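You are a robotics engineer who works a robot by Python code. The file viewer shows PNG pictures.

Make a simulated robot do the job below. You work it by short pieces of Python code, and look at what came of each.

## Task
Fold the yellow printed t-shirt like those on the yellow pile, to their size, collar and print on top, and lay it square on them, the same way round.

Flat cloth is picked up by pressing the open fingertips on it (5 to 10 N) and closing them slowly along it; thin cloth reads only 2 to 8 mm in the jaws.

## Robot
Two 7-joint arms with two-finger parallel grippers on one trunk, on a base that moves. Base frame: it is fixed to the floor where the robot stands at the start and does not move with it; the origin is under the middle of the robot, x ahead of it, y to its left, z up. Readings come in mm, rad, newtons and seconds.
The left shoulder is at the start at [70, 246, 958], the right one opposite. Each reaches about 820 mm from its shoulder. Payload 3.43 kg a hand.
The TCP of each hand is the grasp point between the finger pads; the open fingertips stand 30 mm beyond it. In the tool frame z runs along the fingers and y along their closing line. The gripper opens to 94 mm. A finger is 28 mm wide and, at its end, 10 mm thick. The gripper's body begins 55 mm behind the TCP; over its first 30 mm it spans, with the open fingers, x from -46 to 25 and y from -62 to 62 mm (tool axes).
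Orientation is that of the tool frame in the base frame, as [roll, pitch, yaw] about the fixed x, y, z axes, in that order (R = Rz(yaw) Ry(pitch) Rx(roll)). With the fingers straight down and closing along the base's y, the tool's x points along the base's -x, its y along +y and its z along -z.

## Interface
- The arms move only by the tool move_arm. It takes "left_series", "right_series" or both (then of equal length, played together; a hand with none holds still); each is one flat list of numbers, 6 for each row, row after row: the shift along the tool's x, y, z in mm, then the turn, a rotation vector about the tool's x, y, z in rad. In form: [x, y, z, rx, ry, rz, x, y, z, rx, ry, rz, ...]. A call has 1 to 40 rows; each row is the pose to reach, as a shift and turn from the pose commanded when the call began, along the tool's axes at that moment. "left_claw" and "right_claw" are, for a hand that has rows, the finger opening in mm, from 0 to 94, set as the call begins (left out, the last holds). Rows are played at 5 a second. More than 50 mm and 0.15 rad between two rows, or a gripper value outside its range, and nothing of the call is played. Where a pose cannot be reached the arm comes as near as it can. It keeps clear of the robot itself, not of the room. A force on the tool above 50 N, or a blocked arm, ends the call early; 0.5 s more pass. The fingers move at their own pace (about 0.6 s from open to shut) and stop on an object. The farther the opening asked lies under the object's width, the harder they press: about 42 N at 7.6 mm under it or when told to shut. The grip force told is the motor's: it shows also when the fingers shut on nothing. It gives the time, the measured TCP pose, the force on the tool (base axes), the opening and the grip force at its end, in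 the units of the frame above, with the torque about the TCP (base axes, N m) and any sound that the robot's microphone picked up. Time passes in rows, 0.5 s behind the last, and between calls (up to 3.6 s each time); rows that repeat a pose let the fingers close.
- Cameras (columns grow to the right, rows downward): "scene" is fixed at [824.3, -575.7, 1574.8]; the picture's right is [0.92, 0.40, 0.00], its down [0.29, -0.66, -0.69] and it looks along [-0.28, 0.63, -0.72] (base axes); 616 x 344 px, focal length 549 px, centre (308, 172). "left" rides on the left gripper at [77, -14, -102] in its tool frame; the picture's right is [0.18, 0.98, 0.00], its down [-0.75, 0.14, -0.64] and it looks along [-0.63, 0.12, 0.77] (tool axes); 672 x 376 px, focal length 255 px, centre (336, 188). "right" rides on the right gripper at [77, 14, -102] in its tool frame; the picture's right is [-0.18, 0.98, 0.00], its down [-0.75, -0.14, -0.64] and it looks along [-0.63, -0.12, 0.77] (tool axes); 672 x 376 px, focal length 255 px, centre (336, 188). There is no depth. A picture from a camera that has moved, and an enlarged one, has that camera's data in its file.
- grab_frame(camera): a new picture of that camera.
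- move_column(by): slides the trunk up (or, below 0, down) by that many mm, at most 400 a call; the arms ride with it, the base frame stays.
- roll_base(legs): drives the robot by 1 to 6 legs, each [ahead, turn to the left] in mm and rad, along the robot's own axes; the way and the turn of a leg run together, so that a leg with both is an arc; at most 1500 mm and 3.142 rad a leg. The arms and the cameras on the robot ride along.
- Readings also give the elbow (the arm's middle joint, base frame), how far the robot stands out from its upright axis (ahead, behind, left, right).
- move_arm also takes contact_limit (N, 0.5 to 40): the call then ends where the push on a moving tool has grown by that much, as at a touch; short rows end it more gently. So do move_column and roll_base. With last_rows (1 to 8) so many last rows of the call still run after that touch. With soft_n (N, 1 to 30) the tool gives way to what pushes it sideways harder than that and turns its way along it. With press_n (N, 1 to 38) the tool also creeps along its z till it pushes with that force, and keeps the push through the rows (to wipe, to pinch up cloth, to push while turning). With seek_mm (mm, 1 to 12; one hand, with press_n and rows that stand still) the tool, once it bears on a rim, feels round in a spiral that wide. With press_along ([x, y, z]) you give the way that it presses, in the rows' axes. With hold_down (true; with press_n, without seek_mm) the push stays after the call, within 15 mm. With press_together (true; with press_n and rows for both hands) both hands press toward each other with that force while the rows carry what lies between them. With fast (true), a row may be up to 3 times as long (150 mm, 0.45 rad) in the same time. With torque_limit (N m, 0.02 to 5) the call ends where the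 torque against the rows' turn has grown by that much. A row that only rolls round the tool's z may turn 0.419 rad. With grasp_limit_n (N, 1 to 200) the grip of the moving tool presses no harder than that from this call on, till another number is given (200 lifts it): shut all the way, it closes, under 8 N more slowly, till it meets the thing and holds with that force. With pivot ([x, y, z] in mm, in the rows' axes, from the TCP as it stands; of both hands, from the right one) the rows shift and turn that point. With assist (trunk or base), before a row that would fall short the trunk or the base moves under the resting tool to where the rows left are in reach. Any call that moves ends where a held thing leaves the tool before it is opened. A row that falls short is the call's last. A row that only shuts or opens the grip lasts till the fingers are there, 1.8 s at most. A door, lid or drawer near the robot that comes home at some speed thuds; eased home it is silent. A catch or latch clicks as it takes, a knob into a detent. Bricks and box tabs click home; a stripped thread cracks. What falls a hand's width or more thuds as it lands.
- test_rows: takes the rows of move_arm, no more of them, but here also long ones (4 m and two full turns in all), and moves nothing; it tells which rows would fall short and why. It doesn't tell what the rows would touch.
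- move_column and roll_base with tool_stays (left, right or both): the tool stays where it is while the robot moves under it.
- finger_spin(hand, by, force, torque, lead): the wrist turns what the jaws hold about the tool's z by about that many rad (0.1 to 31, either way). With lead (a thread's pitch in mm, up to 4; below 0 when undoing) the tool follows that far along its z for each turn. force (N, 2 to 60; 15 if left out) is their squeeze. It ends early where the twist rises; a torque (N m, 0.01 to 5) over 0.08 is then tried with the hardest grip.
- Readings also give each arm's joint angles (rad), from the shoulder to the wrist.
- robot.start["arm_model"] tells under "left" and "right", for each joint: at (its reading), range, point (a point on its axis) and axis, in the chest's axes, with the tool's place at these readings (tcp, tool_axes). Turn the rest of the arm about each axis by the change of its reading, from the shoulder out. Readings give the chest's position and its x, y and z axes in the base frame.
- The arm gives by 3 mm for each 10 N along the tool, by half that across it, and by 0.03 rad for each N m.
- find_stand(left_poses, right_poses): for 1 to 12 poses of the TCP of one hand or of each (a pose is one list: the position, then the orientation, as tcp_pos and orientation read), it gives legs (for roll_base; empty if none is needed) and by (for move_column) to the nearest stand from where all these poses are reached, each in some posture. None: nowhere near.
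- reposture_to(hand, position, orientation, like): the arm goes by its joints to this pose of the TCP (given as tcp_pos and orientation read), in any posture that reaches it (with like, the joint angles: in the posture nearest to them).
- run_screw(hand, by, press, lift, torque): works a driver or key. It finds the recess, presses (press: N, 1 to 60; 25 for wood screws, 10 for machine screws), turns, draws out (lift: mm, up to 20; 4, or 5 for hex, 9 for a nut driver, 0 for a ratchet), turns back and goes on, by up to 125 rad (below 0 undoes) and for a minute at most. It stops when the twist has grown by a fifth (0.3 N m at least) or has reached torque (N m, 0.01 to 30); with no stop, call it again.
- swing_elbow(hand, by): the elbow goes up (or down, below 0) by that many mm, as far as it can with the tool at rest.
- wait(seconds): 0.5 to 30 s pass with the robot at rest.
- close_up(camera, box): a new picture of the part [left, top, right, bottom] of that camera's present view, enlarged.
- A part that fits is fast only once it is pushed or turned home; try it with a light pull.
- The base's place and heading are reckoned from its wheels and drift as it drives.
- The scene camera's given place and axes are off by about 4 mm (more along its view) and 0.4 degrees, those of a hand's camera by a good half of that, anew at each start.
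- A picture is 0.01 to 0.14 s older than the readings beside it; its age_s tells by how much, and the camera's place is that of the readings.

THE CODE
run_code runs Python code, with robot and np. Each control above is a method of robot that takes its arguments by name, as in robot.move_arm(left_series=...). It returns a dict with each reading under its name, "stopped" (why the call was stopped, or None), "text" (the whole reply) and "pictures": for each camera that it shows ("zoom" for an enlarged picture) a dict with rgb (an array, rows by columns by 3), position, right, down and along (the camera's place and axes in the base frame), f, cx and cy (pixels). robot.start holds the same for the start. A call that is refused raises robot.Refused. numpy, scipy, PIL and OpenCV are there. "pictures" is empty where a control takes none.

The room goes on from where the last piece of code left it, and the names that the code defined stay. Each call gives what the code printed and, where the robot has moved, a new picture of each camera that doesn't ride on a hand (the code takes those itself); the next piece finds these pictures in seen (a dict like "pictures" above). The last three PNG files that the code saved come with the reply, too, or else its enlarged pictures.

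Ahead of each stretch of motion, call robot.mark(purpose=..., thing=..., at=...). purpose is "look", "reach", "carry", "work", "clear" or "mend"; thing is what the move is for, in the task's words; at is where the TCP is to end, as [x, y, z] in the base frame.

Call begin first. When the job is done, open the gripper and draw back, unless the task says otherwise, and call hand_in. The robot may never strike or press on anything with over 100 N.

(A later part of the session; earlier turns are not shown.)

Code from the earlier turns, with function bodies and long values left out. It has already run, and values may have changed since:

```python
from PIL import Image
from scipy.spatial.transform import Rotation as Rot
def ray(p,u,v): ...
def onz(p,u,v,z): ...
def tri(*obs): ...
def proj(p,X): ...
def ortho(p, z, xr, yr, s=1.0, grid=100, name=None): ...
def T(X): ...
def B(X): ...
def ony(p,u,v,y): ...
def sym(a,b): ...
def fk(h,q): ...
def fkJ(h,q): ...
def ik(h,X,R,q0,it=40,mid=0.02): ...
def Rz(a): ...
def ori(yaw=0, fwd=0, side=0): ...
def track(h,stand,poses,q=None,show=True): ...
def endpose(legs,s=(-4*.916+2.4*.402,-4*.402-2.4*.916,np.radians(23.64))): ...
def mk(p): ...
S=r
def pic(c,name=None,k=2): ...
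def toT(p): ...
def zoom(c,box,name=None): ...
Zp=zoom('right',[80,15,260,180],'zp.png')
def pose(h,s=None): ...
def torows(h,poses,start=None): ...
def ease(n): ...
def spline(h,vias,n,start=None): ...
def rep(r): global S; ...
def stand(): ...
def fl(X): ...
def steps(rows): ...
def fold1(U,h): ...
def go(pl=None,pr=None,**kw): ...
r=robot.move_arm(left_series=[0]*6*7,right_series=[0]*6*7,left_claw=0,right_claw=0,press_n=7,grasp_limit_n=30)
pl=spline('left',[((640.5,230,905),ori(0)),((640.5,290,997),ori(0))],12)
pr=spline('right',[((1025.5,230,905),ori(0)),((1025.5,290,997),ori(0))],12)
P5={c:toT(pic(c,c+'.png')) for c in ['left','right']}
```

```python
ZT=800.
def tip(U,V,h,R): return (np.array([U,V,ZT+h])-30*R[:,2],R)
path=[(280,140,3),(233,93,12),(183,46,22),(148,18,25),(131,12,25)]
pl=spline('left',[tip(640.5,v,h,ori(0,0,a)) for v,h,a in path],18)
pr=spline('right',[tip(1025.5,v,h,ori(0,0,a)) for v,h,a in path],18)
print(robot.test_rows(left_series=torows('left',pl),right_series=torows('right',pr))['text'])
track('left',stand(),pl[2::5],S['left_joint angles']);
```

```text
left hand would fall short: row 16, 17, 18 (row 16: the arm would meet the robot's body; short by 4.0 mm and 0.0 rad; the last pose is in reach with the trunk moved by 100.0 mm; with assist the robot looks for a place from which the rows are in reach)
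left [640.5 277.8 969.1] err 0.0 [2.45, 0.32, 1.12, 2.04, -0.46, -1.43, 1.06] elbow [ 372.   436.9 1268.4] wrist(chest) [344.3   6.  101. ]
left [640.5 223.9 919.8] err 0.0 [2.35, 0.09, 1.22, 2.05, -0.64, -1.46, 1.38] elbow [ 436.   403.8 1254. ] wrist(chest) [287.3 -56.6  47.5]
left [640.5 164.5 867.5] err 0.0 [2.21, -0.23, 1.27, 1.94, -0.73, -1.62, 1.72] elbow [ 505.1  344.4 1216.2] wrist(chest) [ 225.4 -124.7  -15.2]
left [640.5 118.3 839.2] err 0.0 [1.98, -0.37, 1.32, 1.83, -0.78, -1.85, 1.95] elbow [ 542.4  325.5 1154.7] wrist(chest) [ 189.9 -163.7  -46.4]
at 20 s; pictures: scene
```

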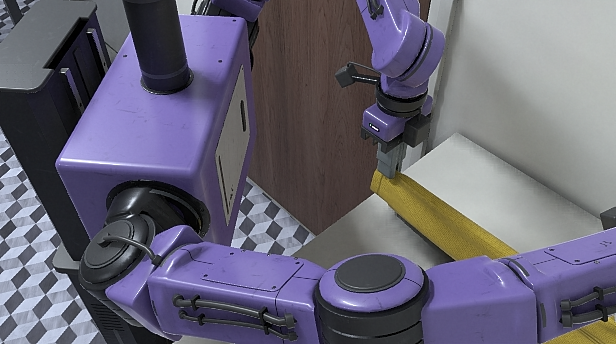

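```python
pl=spline('left',[tip(640.5,v,h,ori(0,0,a*16/25)) for v,h,a in path],18)
pr=spline('right',[tip(1025.5,v,h,ori(0,0,a*20/25)) for v,h,a in path],18)
t=robot.test_rows(left_series=torows('left',pl+[tip(640.5,125,55,ori(0,0,12))]),right_series=torows('right',pr+[tip(1025.5,125,55,ori(0,0,12))]))['text'];print(t)
if t.startswith('every'):
    robot.mark(purpose='work',thing='yellow printed t-shirt, fold the right side under',at=fl(pr[-1][0]))
    go(pl,pr)
    P6={c:toT(pic(c,c+'.png')) for c in ['left','right']}
    Za=zoom('left',[280,60,480,200],'za.png')
```

```text
every row is in reach
t 25.1 stopped None {"left joints allow a turn about the tool's z of": [5.061, 0.0], "right joints allow a turn about the tool's z of": [5.411, -0.524]}
left [640.  124.  841.3] z-axis [0.0, 0.28, -0.96] yaw -0.1 F [-0.   1.3  0.7] w 3.7 g 26.0 elbow [ 527.   349.3 1175. ] [2.047, -0.265, 1.3, 1.908, -0.831, -1.6, 1.784]
right [1027.2  119.9  840.2] z-axis [-0.0, 0.34, -0.94] yaw 0.2 F [-1.8  0.9  0. ] w 4.3 g 26.2 elbow [ 867.3 -234.2 1074. ] [1.843, 1.295, 1.147, 1.73, 1.421, 1.281, -2.4]
chest [ 390.    31.  1057.7] hd 42.3
at 25 s; pictures: scene, left.png, right.png, za.png
```

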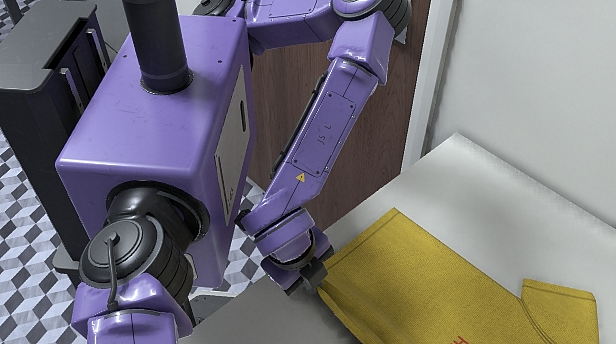

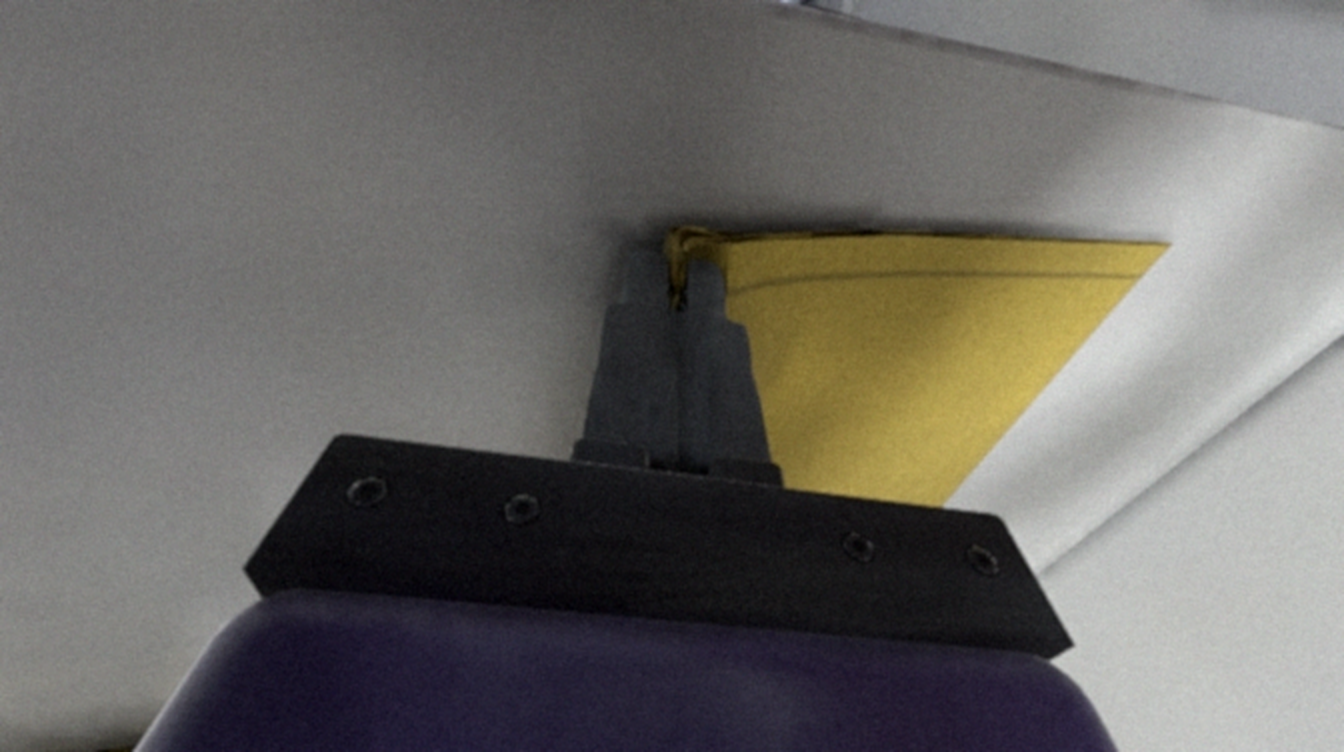

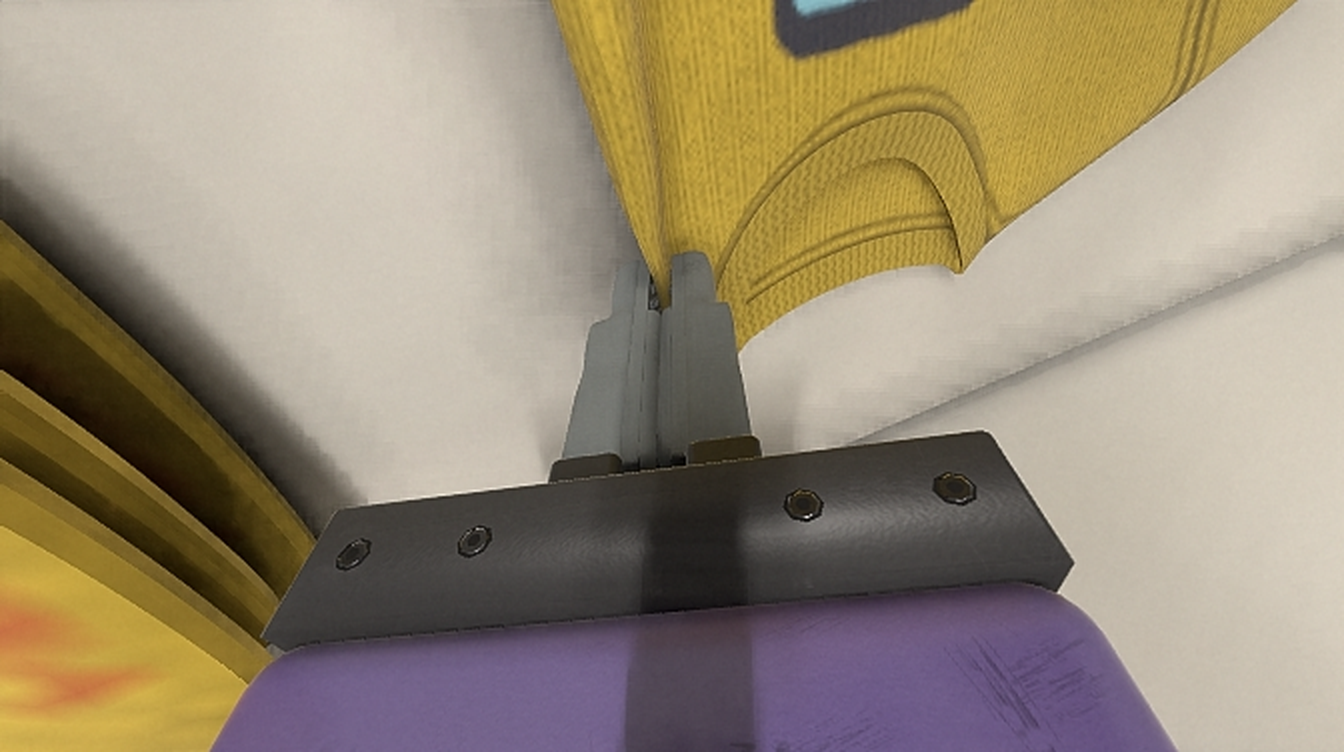

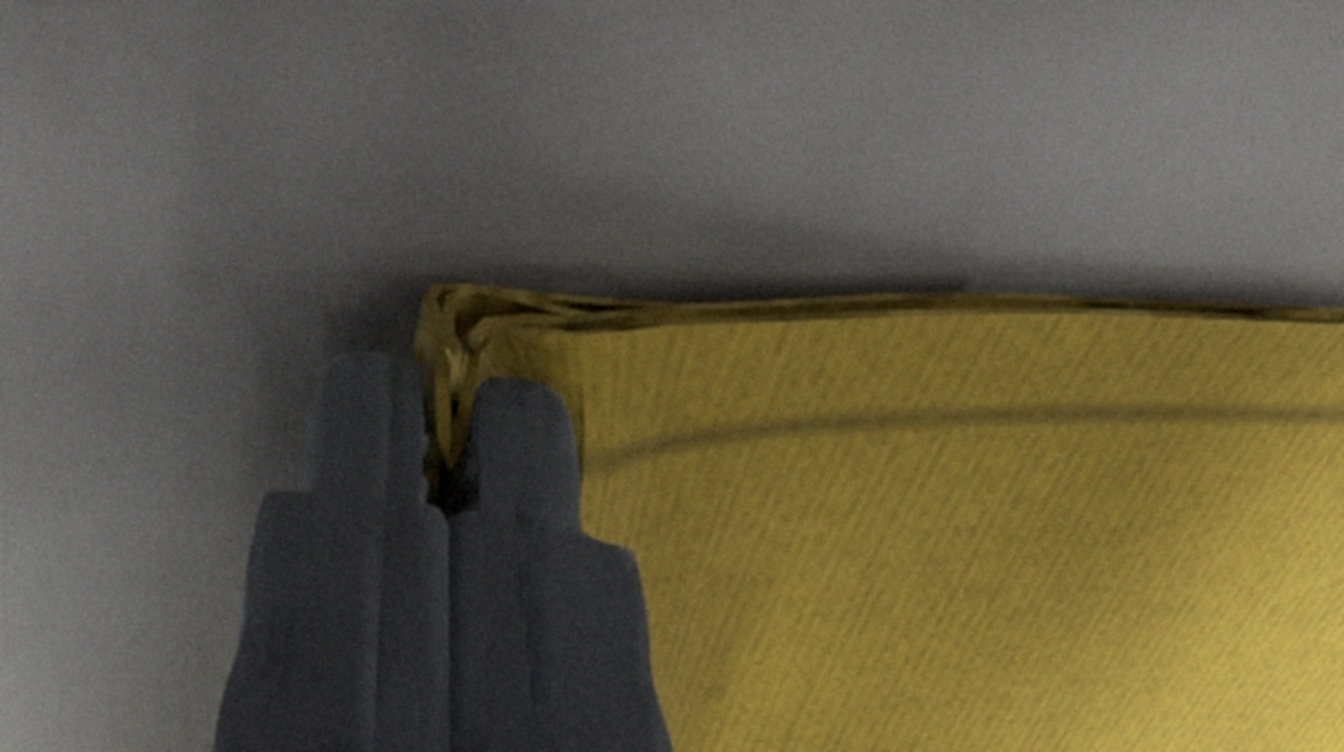

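```python
robot.mark(purpose='clear',thing='yellow printed t-shirt, right fold',at=fl((1025,250,940)))
def hold(h,n=1): return [pose(h)]*n
pl=hold('left',2)+spline('left',[tip(640.5,124,48,ori(0,0,13)),tip(640.5,170,95,ori(0,0,5)),tip(640.5,255,110,ori(0))],10)
pr=hold('right',2)+spline('right',[tip(1025.5,121,48,ori(0,0,16)),tip(1020,170,95,ori(0,0,5)),tip(1015,255,110,ori(0))],10)
t=robot.test_rows(left_series=torows('left',pl),right_series=torows('right',pr))['text'];print(t)
if t.startswith('every'):
    go(pl,pr,left_claw=28,right_claw=28)
    P7={c:toT(pic(c,c+'.png')) for c in ['left','right']}
    P7['scene']=toT(pic('scene'))
    Image.fromarray(np.hstack([ortho(P7[c],804,(570,1130),(50,500),1.1,50) for c in ('left','right','scene')])).save('o1.png')
```

```text
left hand would fall short: row 3, 4 (row 3: the arm would meet the robot's body; short by 9.0 mm and 0.017 rad; another posture of the arm reaches the last pose; with assist the robot looks for a place from which the rows are in reach)
at 25 s; pictures: scene
```

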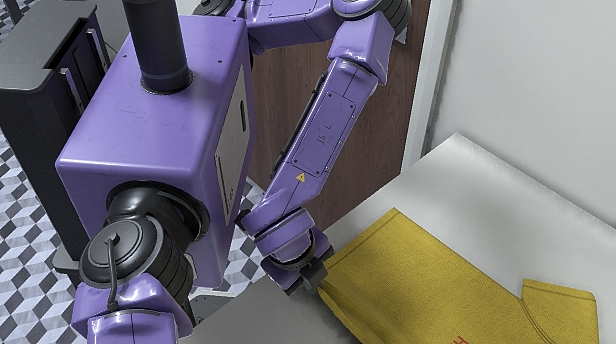

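```python
for vias in ([(131,45,8),(175,95,2)],[(134,45,6),(175,95,0)]):
    pl=hold('left',2)+spline('left',[tip(641,v,h,ori(0,0,a)) for v,h,a in vias]+[tip(640.5,255,110,ori(0))],10)
    t=robot.test_rows(left_series=torows('left',pl),right_series=torows('right',pr))['text'];print(vias,t)
    if t.startswith('every'): break
if t.startswith('every'):
    go(pl,pr,left_claw=28,right_claw=28)
    P7={c:toT(pic(c,c+'.png')) for c in ['left','right']}
    P7['scene']=toT(pic('scene'))
    Image.fromarray(np.hstack([ortho(P7[c],804,(570,1130),(50,500),1.1,50) for c in ('left','right','scene')])).save('o1.png')
```

```text
[(131, 45, 8), (175, 95, 2)] every row is in reach
t 28.4 stopped None {"left joints allow a turn about the tool's z of": [5.236, -2.618], "right joints allow a turn about the tool's z of": [5.585, -0.524]}
left [640.9 255.2 939.2] z-axis [-0.0, 0.0, -1.0] yaw -0.3 F [-0.5 -0.2  0.5] w 27.9 g 0.0 elbow [ 408.9  494.  1170. ] [1.997, 0.391, 1.436, 2.066, -0.684, -1.705, 1.398]
right [1014.1  255.8  939.9] z-axis [0.01, -0.0, -1.0] yaw 0.0 F [-0.4  0.   0.4] w 28.2 g 0.0 elbow [ 881.3  -52.2 1141. ] [1.958, 0.621, 1.143, 1.213, 1.354, 1.82, -2.463]
chest [ 390.    31.2 1058. ] hd 42.3
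at 28 s; pictures: scene, left.png, right.png, o1.png
```

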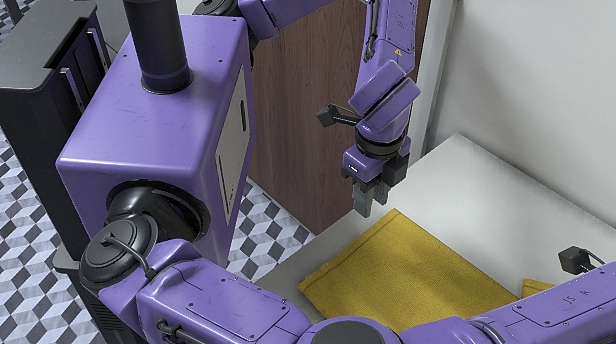

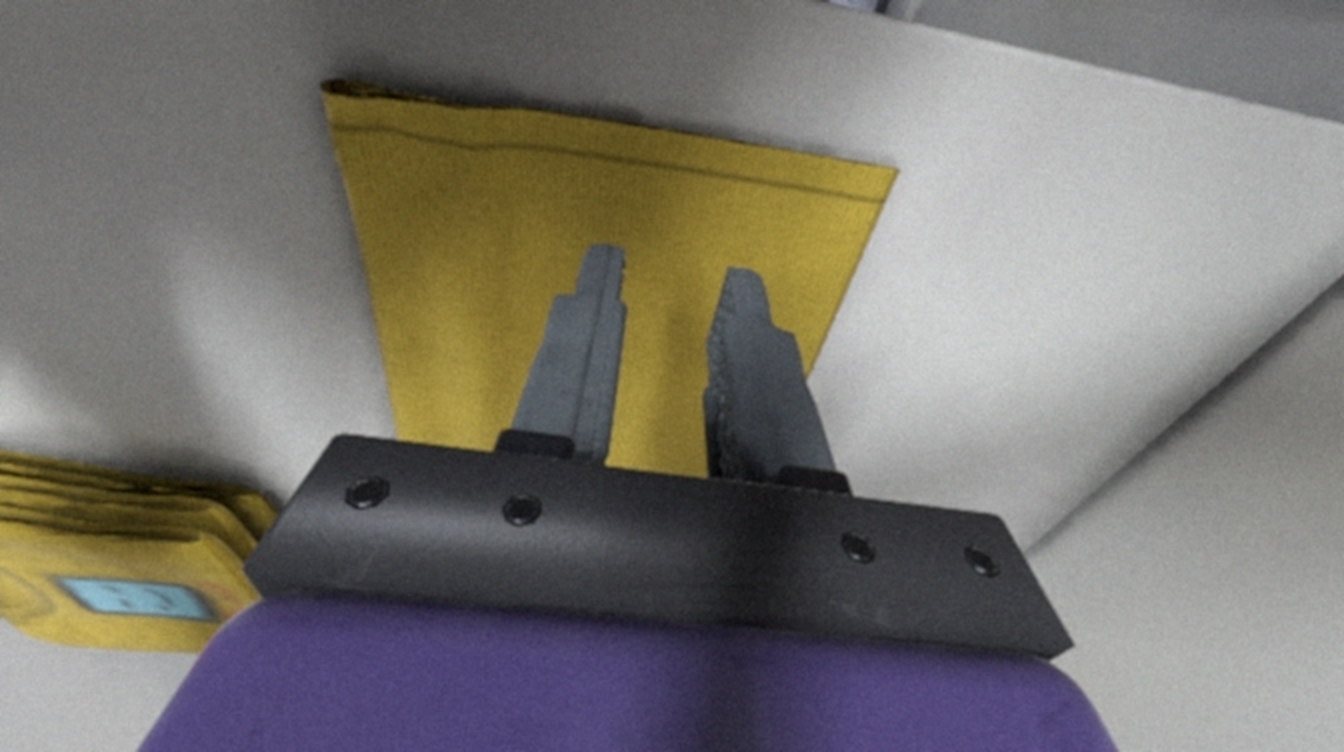

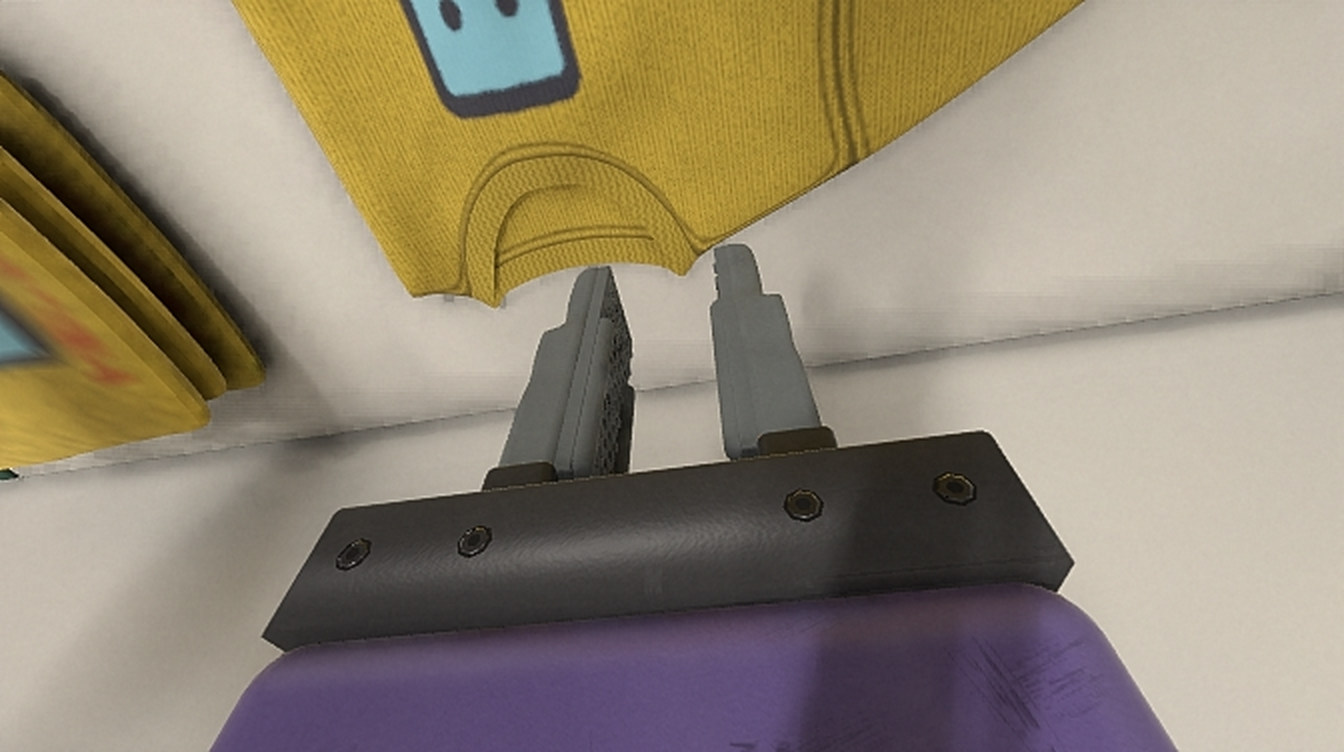

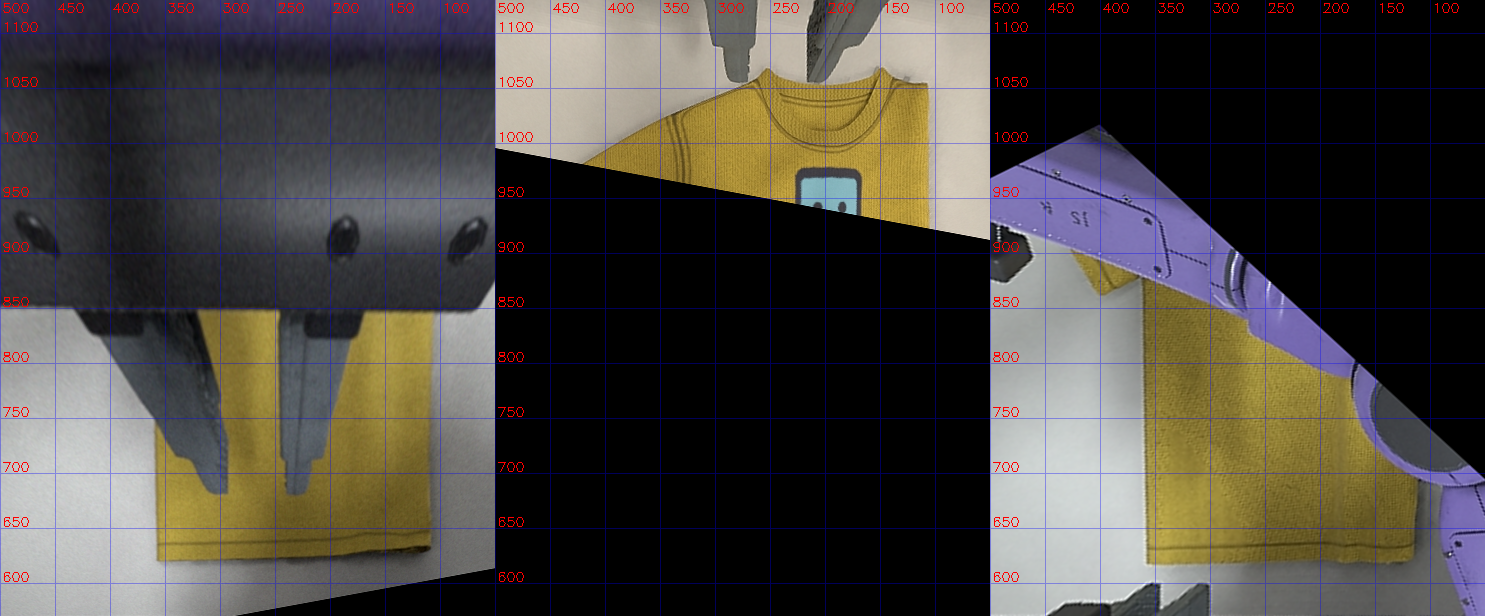

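```python
ims=[]
for z in (846,852,858):
    ims.append(np.vstack([ortho(p,z,(880,1120),(-240,30),1.5,50) for p in (Zp,P5['right'],P5['left'])]))
Image.fromarray(np.hstack(ims)).save('o1.png')
Za=zoom('left',[140,20,300,110],'za.png')
```

```text
at 28 s; pictures: o1.png, za.png
```

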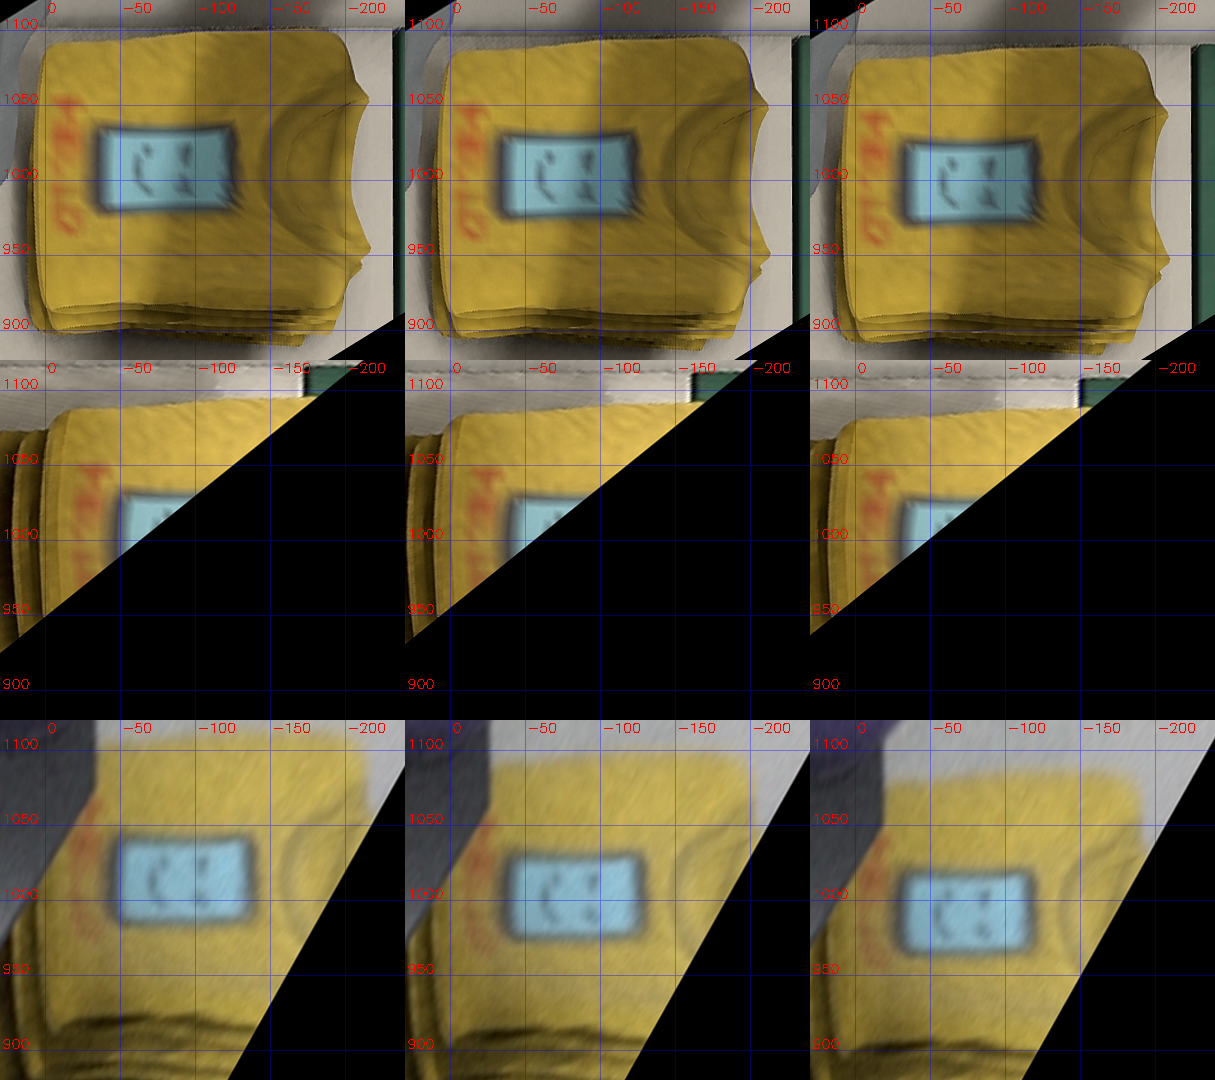

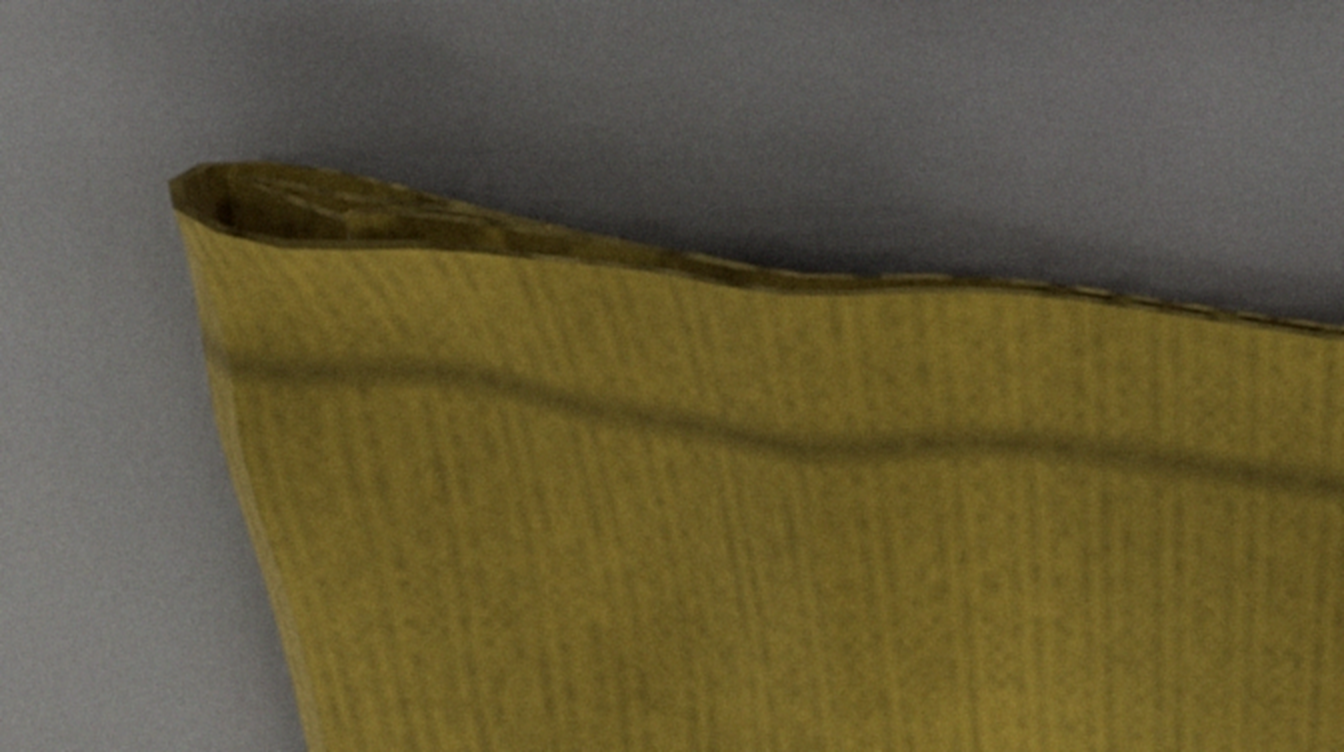

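```python
def track2(h,st,poses,q,mid=0.0,sub=3):
    U0,V0,hd,dz=st; C=np.array([U0,V0,958+dz]); Rc=Rz(hd); out=[];q=np.array(q,float)
    for X,R in poses:
        x0,r0,_,_=fkJ(h,q); x1=Rc.T@(np.array(X,float)-C); r1=Rc.T@R
        rv=Rot.from_matrix(r1@r0.T).as_rotvec()
        for s in np.linspace(0,1,sub+1)[1:]:
            q,e,pts=ik(h,x0+(x1-x0)*s,Rot.from_rotvec(rv*s).as_matrix()@r0,q,it=10,mid=mid)
        out.append((q,e,Rc@pts[3]+C,Rc@pts[5]+C))
    return out
st=stand()
tests=[([2.676,-0.051,0.339,0.951,0.641,-2.154,1.056],[((655,270,1010),ori(8)),((641,210,850),ori(0))],(447,345,1278)),
([2.491,-0.147,0.901,2.072,-0.515,-0.768,0.897],[((640.5,230,905),ori(0)),((640.5,290,997),ori(0))],(346,394,1307)),
([2.688,0.26,0.935,2.007,-0.204,-1.323,0.763],[tip(640.5,v,h,ori(0,0,a*16/25)) for v,h,a in path],(527,349,1175)),
([2.047,-0.265,1.3,1.908,-0.831,-1.6,1.784],[tip(641,131,45,ori(0,0,8)),tip(641,175,95,ori(0,0,2)),tip(641,255,110,ori())],(409,494,1170))]
for q,ps,e in tests: print(e,[track2('left',st,ps,q,mid=m,sub=8)[-1][2] for m in(0,0.005)])
nxt=[tip(641,287,2,ori()),tip(641,262,2,ori()),tip(641,210,85,ori()),tip(641,122,157,ori()),tip(641,200,85,ori(0,0,-10)),tip(641,266,12,ori(0,0,-20))]
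for o in track2('left',st,nxt,S['left_joint angles'],sub=6): print(np.round(o[0],2).tolist(),round(o[1],1),o[2])
```

```text
(447, 345, 1278) [array([ 436. ,  261.3, 1301. ]), array([ 438. ,  276.6, 1299.1])]
(346, 394, 1307) [array([ 344.9,  395.9, 1306.2]), array([ 346.3,  406.3, 1299.8])]
(527, 349, 1175) [array([ 493.5,  278.4, 1250.3]), array([ 497.4,  281.8, 1245.5])]
(409, 494, 1170) [array([ 408.6,  494.2, 1169.5]), array([ 408.7,  494.5, 1168.8])]
[1.77, 0.44, 1.29, 2.08, -1.04, -1.57, 1.33] 0.0 [ 408.7  515.  1104.8]
[1.78, 0.38, 1.3, 2.09, -1.04, -1.55, 1.39] 0.0 [ 425.5  505.  1107.7]
[1.96, 0.26, 1.44, 2.07, -0.76, -1.64, 1.51] 0.0 [ 442.6  474.9 1162.4]
[2.13, 0.03, 1.59, 1.92, -0.51, -1.7, 1.63] 0.0 [ 471.7  409.8 1212.9]
[1.85, 0.35, 1.49, 2.08, -0.77, -1.57, 1.41] 0.0 [ 428.6  496.5 1132.7]
[1.58, 0.6, 1.45, 2.05, -0.92, -1.47, 1.08] 0.0 [ 369.9  535.8 1056.7]
at 28 s; pictures: none, as the robot has not moved
```

```python
robot.mark(purpose='reach',thing='yellow printed t-shirt, left fold line at hem and shoulder',at=fl((1023,291,832)))
r=robot.swing_elbow(hand='left',by=115);rep(r)
for o in track2('left',stand(),nxt,S['left_joint angles'],sub=6): print(np.round(o[0],2).tolist(),round(o[1],1),o[2])
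nxr=[tip(1023,291,2,ori()),tip(1023,266,2,ori()),tip(1023,210,85,ori()),tip(1023,122,157,ori()),tip(1023,200,85,ori(0,0,-10)),tip(1023,270,12,ori(0,0,-20))]
print(robot.test_rows(left_series=torows('left',nxt),right_series=torows('right',nxr))['text'])
```

```text
t 29.7 stopped None {}
left [640.6 254.5 939.7] z-axis [-0.0, 0.0, -1.0] yaw -0.3 F [-0.6 -0.5  0.9] w 27.9 g 0.1 elbow [ 386.1  414.1 1280. ] [2.498, 0.222, 1.044, 2.066, -0.44, -1.23, 0.963]
right [1014.   255.3  940.3] z-axis [0.0, -0.0, -1.0] yaw 0.0 F [-0.5  0.2  0.8] w 28.2 g 0.1 elbow [ 881.7  -53.1 1142. ] [1.958, 0.623, 1.143, 1.215, 1.354, 1.819, -2.461]
chest [ 389.8   30.8 1058.4] hd 42.3
[2.31, 0.15, 0.85, 2.08, -0.77, -0.95, 0.94] 0.0 [ 428.4  428.6 1240. ]
[2.32, 0.09, 0.89, 2.09, -0.75, -0.94, 0.99] 0.0 [ 439.3  414.3 1243.2]
[2.47, 0.1, 1.09, 2.07, -0.49, -1.14, 1.06] 0.0 [ 416.3  390.9 1277. ]
[2.59, -0.03, 1.32, 1.92, -0.22, -1.32, 1.19] 0.0 [ 416.7  339.4 1300.4]
[2.37, 0.21, 1.1, 2.08, -0.48, -1.08, 0.97] 0.0 [ 409.7  426.9 1255.6]
[2.11, 0.41, 0.94, 2.05, -0.63, -0.98, 0.69] 0.0 [ 392.7  494.6 1184.8]
every row is in reach
at 30 s; pictures: scene
```

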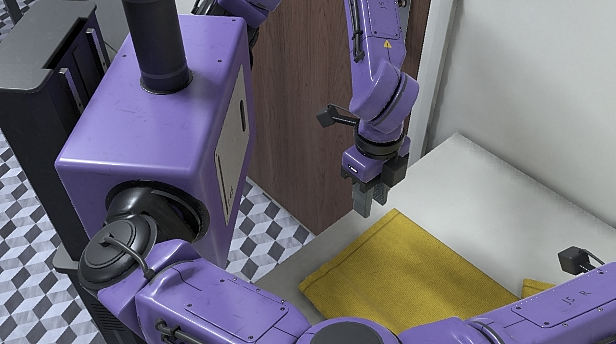

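```python
pl=spline('left',[((640,283,880),ori()),((640,287,838),ori())],6)+[((640,287,z),ori()) for z in (833.5,830.8)]
pr=spline('right',[((1020,287,880),ori()),((1021,291,838),ori())],6)+[((1021,291,z),ori()) for z in (833.5,830.5)]
go(pl,pr,left_claw=54,right_claw=54)
P8={c:toT(pic(c,c+'.png')) for c in ['left','right']}
```

```text
t 31.5 stopped None {"left joints allow a turn about the tool's z of": [4.538, -2.443], "right joints allow a turn about the tool's z of": [5.585, -0.524]}
left [640.1 287.1 832.6] z-axis [0.0, -0.0, -1.0] yaw 0.2 F [ 0.2 -0.2  7. ] w 53.9 g 0.4 elbow [ 427.1  427.7 1242. ] [2.325, 0.15, 0.843, 2.087, -0.756, -0.941, 0.932]
right [1020.8  291.3  832.4] z-axis [-0.0, 0.0, -1.0] yaw 0.0 F [0.6 0.7 2.5] w 54.2 g 0.0 elbow [ 880.    -6.9 1085. ] [1.716, 0.489, 1.166, 1.021, 1.381, 1.621, -2.414]
chest [ 389.1   31.  1057.7] hd 42.3
at 32 s; pictures: scene, left.png, right.png
```

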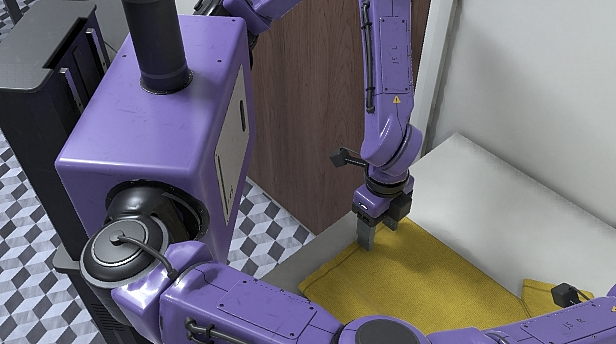

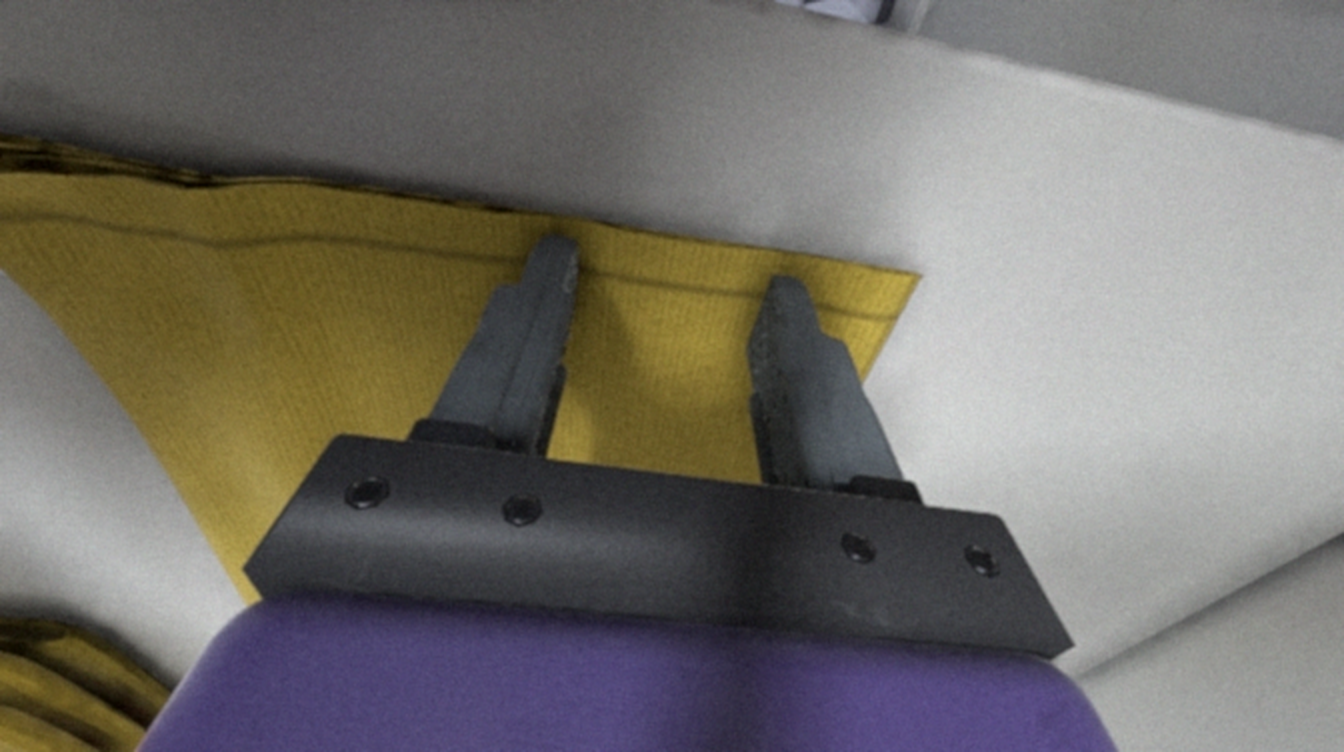

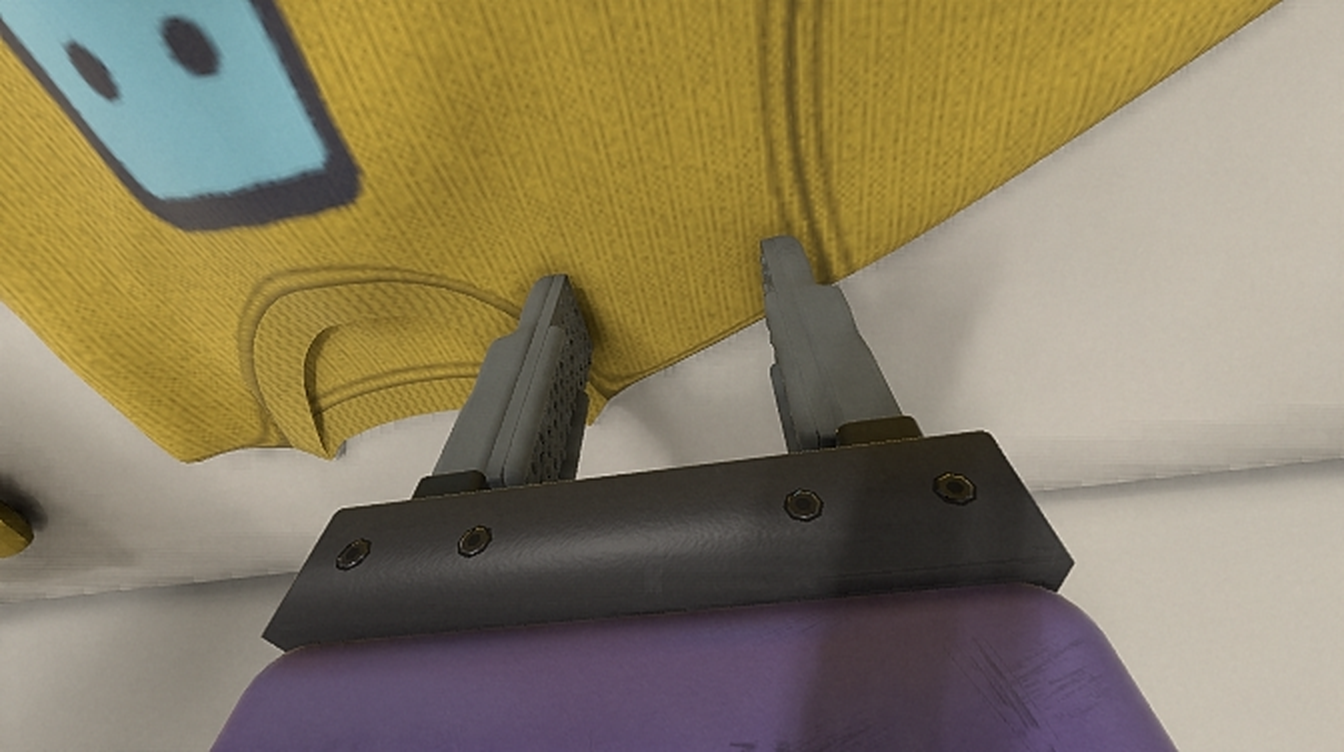

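```python
robot.mark(purpose='work',thing='yellow printed t-shirt, pinch the left fold line',at=fl((1021,267,832)))
r=robot.move_arm(right_series=[0,0,1.2,0,0,0]*2,press_n=7);rep(r)
rows=sum([[0,-y,0,0,0,0] for y in (10,17,22,24,24,24)],[])
r=robot.move_arm(left_series=rows,right_series=rows,left_claw=0,right_claw=0,press_n=7,grasp_limit_n=30);rep(r)
P9={c:toT(pic(c,c+'.png')) for c in ['left','right']}
P9['scene']=toT(pic('scene'))
Image.fromarray(np.hstack([ortho(P9[c],804,(570,1130),(50,500),1.1,50) for c in ('left','right','scene')])).save('o1.png')
```

```text
t 32.3 stopped None {"right joints allow a turn about the tool's z of": [5.411, -0.524]}
left [640.1 287.1 832.6] z-axis [0.0, -0.0, -1.0] yaw 0.2 F [-0.2 -0.5  7.8] w 53.9 g 0.2 elbow [ 427.1  427.7 1242. ] [2.325, 0.15, 0.843, 2.087, -0.757, -0.941, 0.932]
right [1020.8  291.3  832.2] z-axis [-0.0, -0.0, -1.0] yaw 0.0 F [1.  0.8 6.5] w 54.2 g 0.0 elbow [ 879.6   -6.  1085. ] [1.714, 0.487, 1.166, 1.019, 1.379, 1.621, -2.414]
chest [ 388.9   30.9 1057.6] hd 42.3
t 34.1 stopped None {'left_mean force': [0.4, -0.14, 6.21], 'right_mean force': [-0.01, 0.52, 6.8], "left joints allow a turn about the tool's z of": [4.538, -2.094], "right joints allow a turn about the tool's z of": [5.411, -0.524]}
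left [639.8 262.5 832.6] z-axis [0.0, -0.0, -1.0] yaw 0.3 F [1.9 0.3 5.7] w 4.3 g 35.6 elbow [ 438.4  412.  1246. ] [2.339, 0.087, 0.878, 2.093, -0.74, -0.92, 0.983]
right [1020.4  267.7  832.2] z-axis [-0.0, 0.01, -1.0] yaw 0.0 F [-0.3  0.9  7.1] w 4.0 g 33.0 elbow [ 888.5  -33.7 1089. ] [1.74, 0.583, 1.157, 1.145, 1.367, 1.599, -2.379]
chest [ 388.7   31.  1057.5] hd 42.3
at 34 s; pictures: scene, left.png, right.png, o1.png
```

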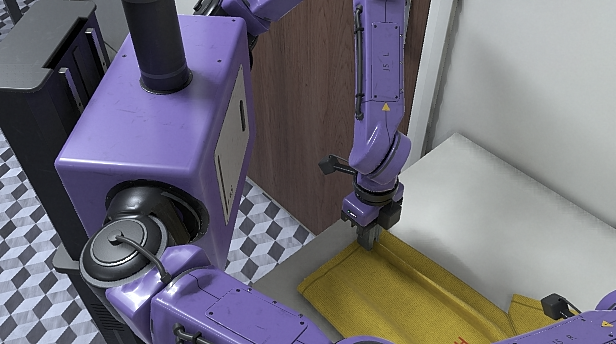

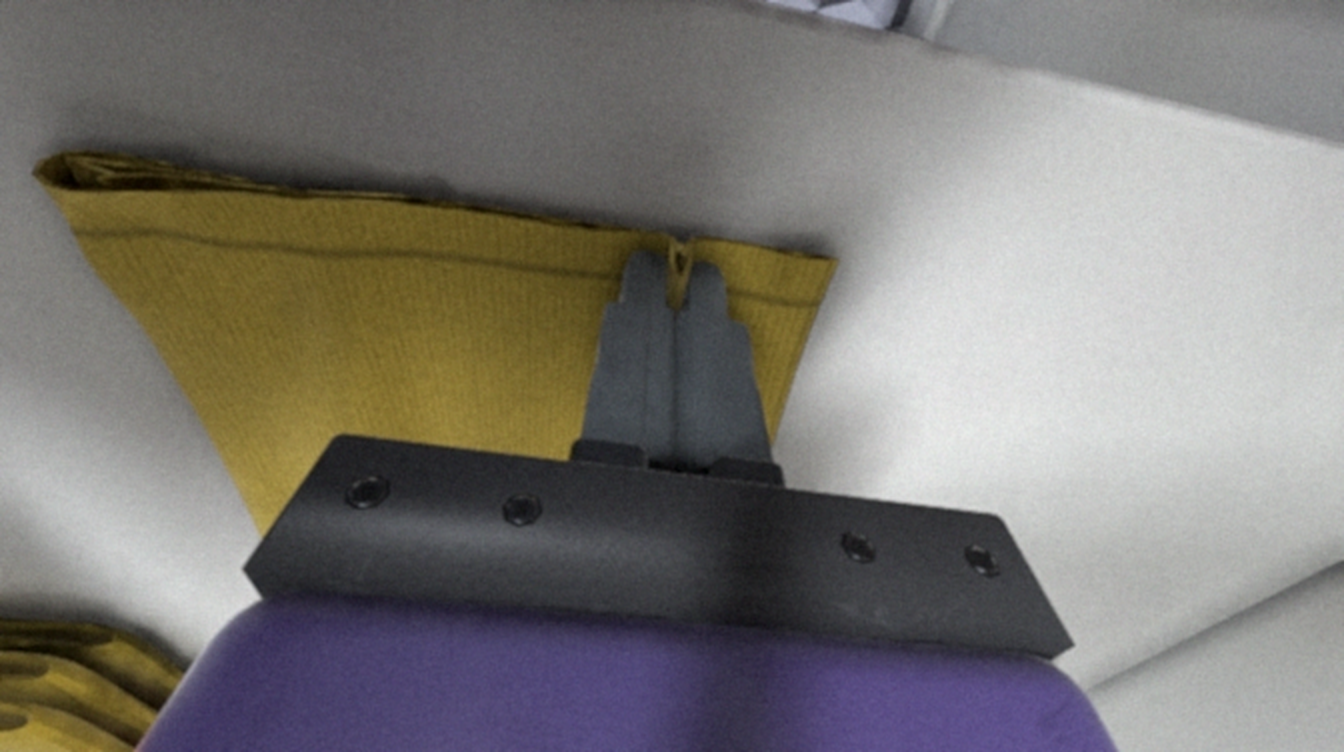

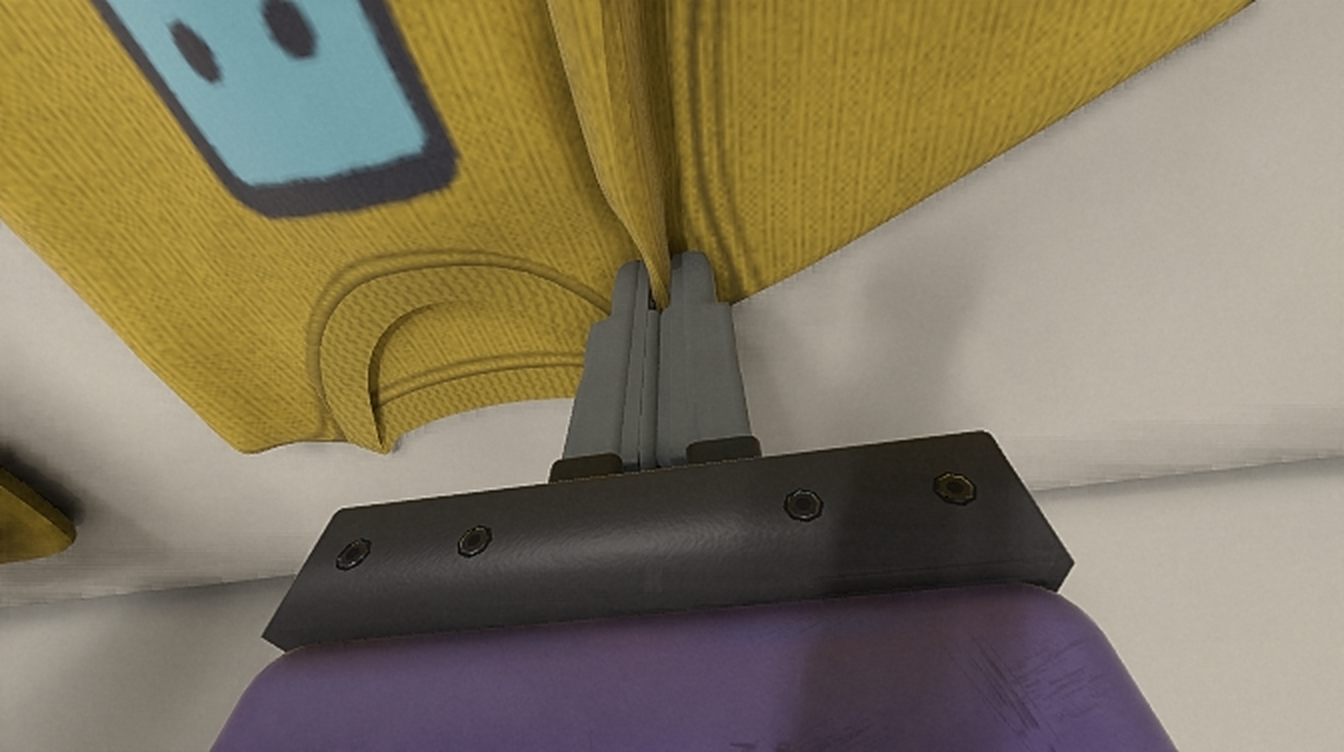

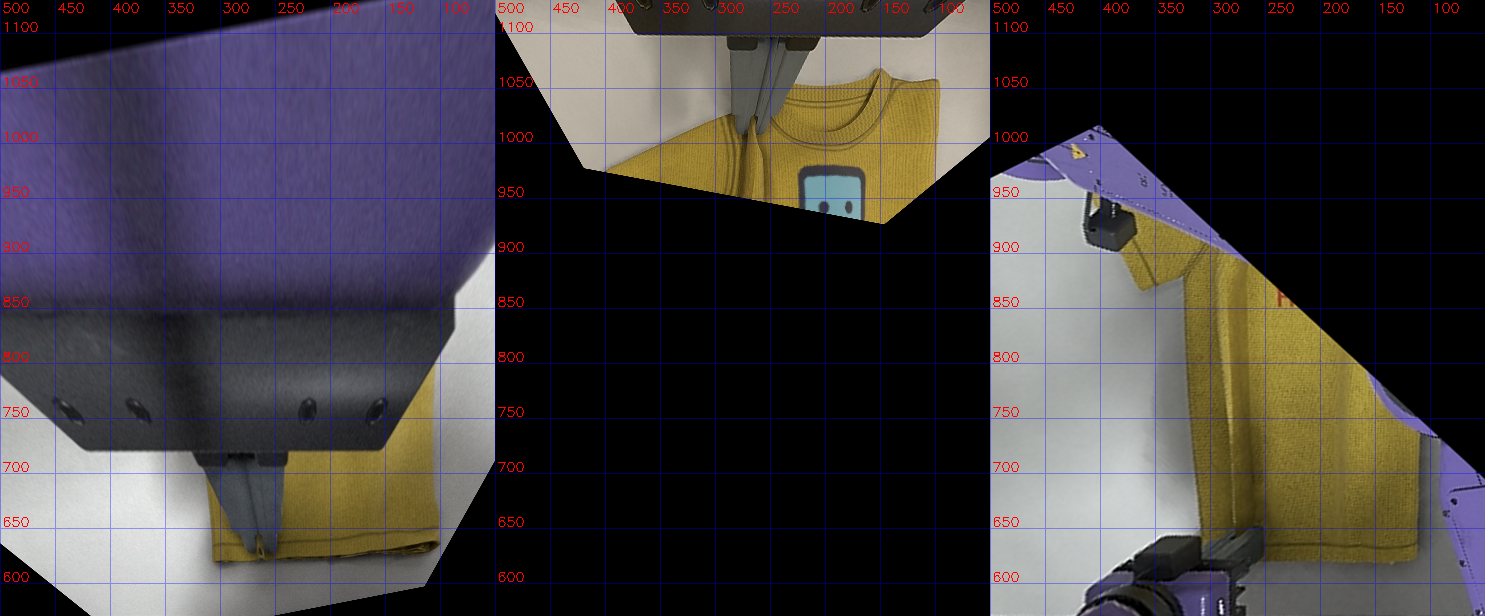

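```python
robot.mark(purpose='work',thing='yellow printed t-shirt, fold the left side under',at=fl((1021,128,990)))
up=[(250,30),(207,92),(160,140),(125,160)]
pl=spline('left',[tip(639,v-2,h,ori()) for v,h in up],15)
pr=spline('right',[tip(1021,v+2,h,ori()) for v,h in up],15)
t=robot.test_rows(left_series=torows('left',pl),right_series=torows('right',pr))['text'];print(t)
if t.startswith('every'):
    go(pl,pr)
    P10={c:toT(pic(c,c+'.png')) for c in ['left','right']}
    Z5=zoom('scene',[230,150,616,344],'z.png')
```

```text
every row is in reach
t 37.8 stopped None {"left joints allow a turn about the tool's z of": [5.585, -2.094], "right joints allow a turn about the tool's z of": [5.76, -0.349]}
left [639.8 124.5 988.3] z-axis [-0.0, -0.01, -1.0] yaw -0.1 F [-0.1 -0.1  0.4] w 4.7 g 26.2 elbow [ 412.4  339.4 1303. ] [2.608, -0.019, 1.306, 1.927, -0.197, -1.312, 1.166]
right [1022.1  128.3  986.4] z-axis [-0.0, -0.01, -1.0] yaw 0.0 F [-1.   1.4  0.2] w 4.3 g 25.7 elbow [ 873.5 -171.3 1155. ] [2.224, 0.995, 1.03, 1.539, 1.26, 1.97, -2.594]
chest [ 390.    31.5 1058. ] hd 42.3
at 39 s; pictures: scene, left.png, right.png, z.png
```

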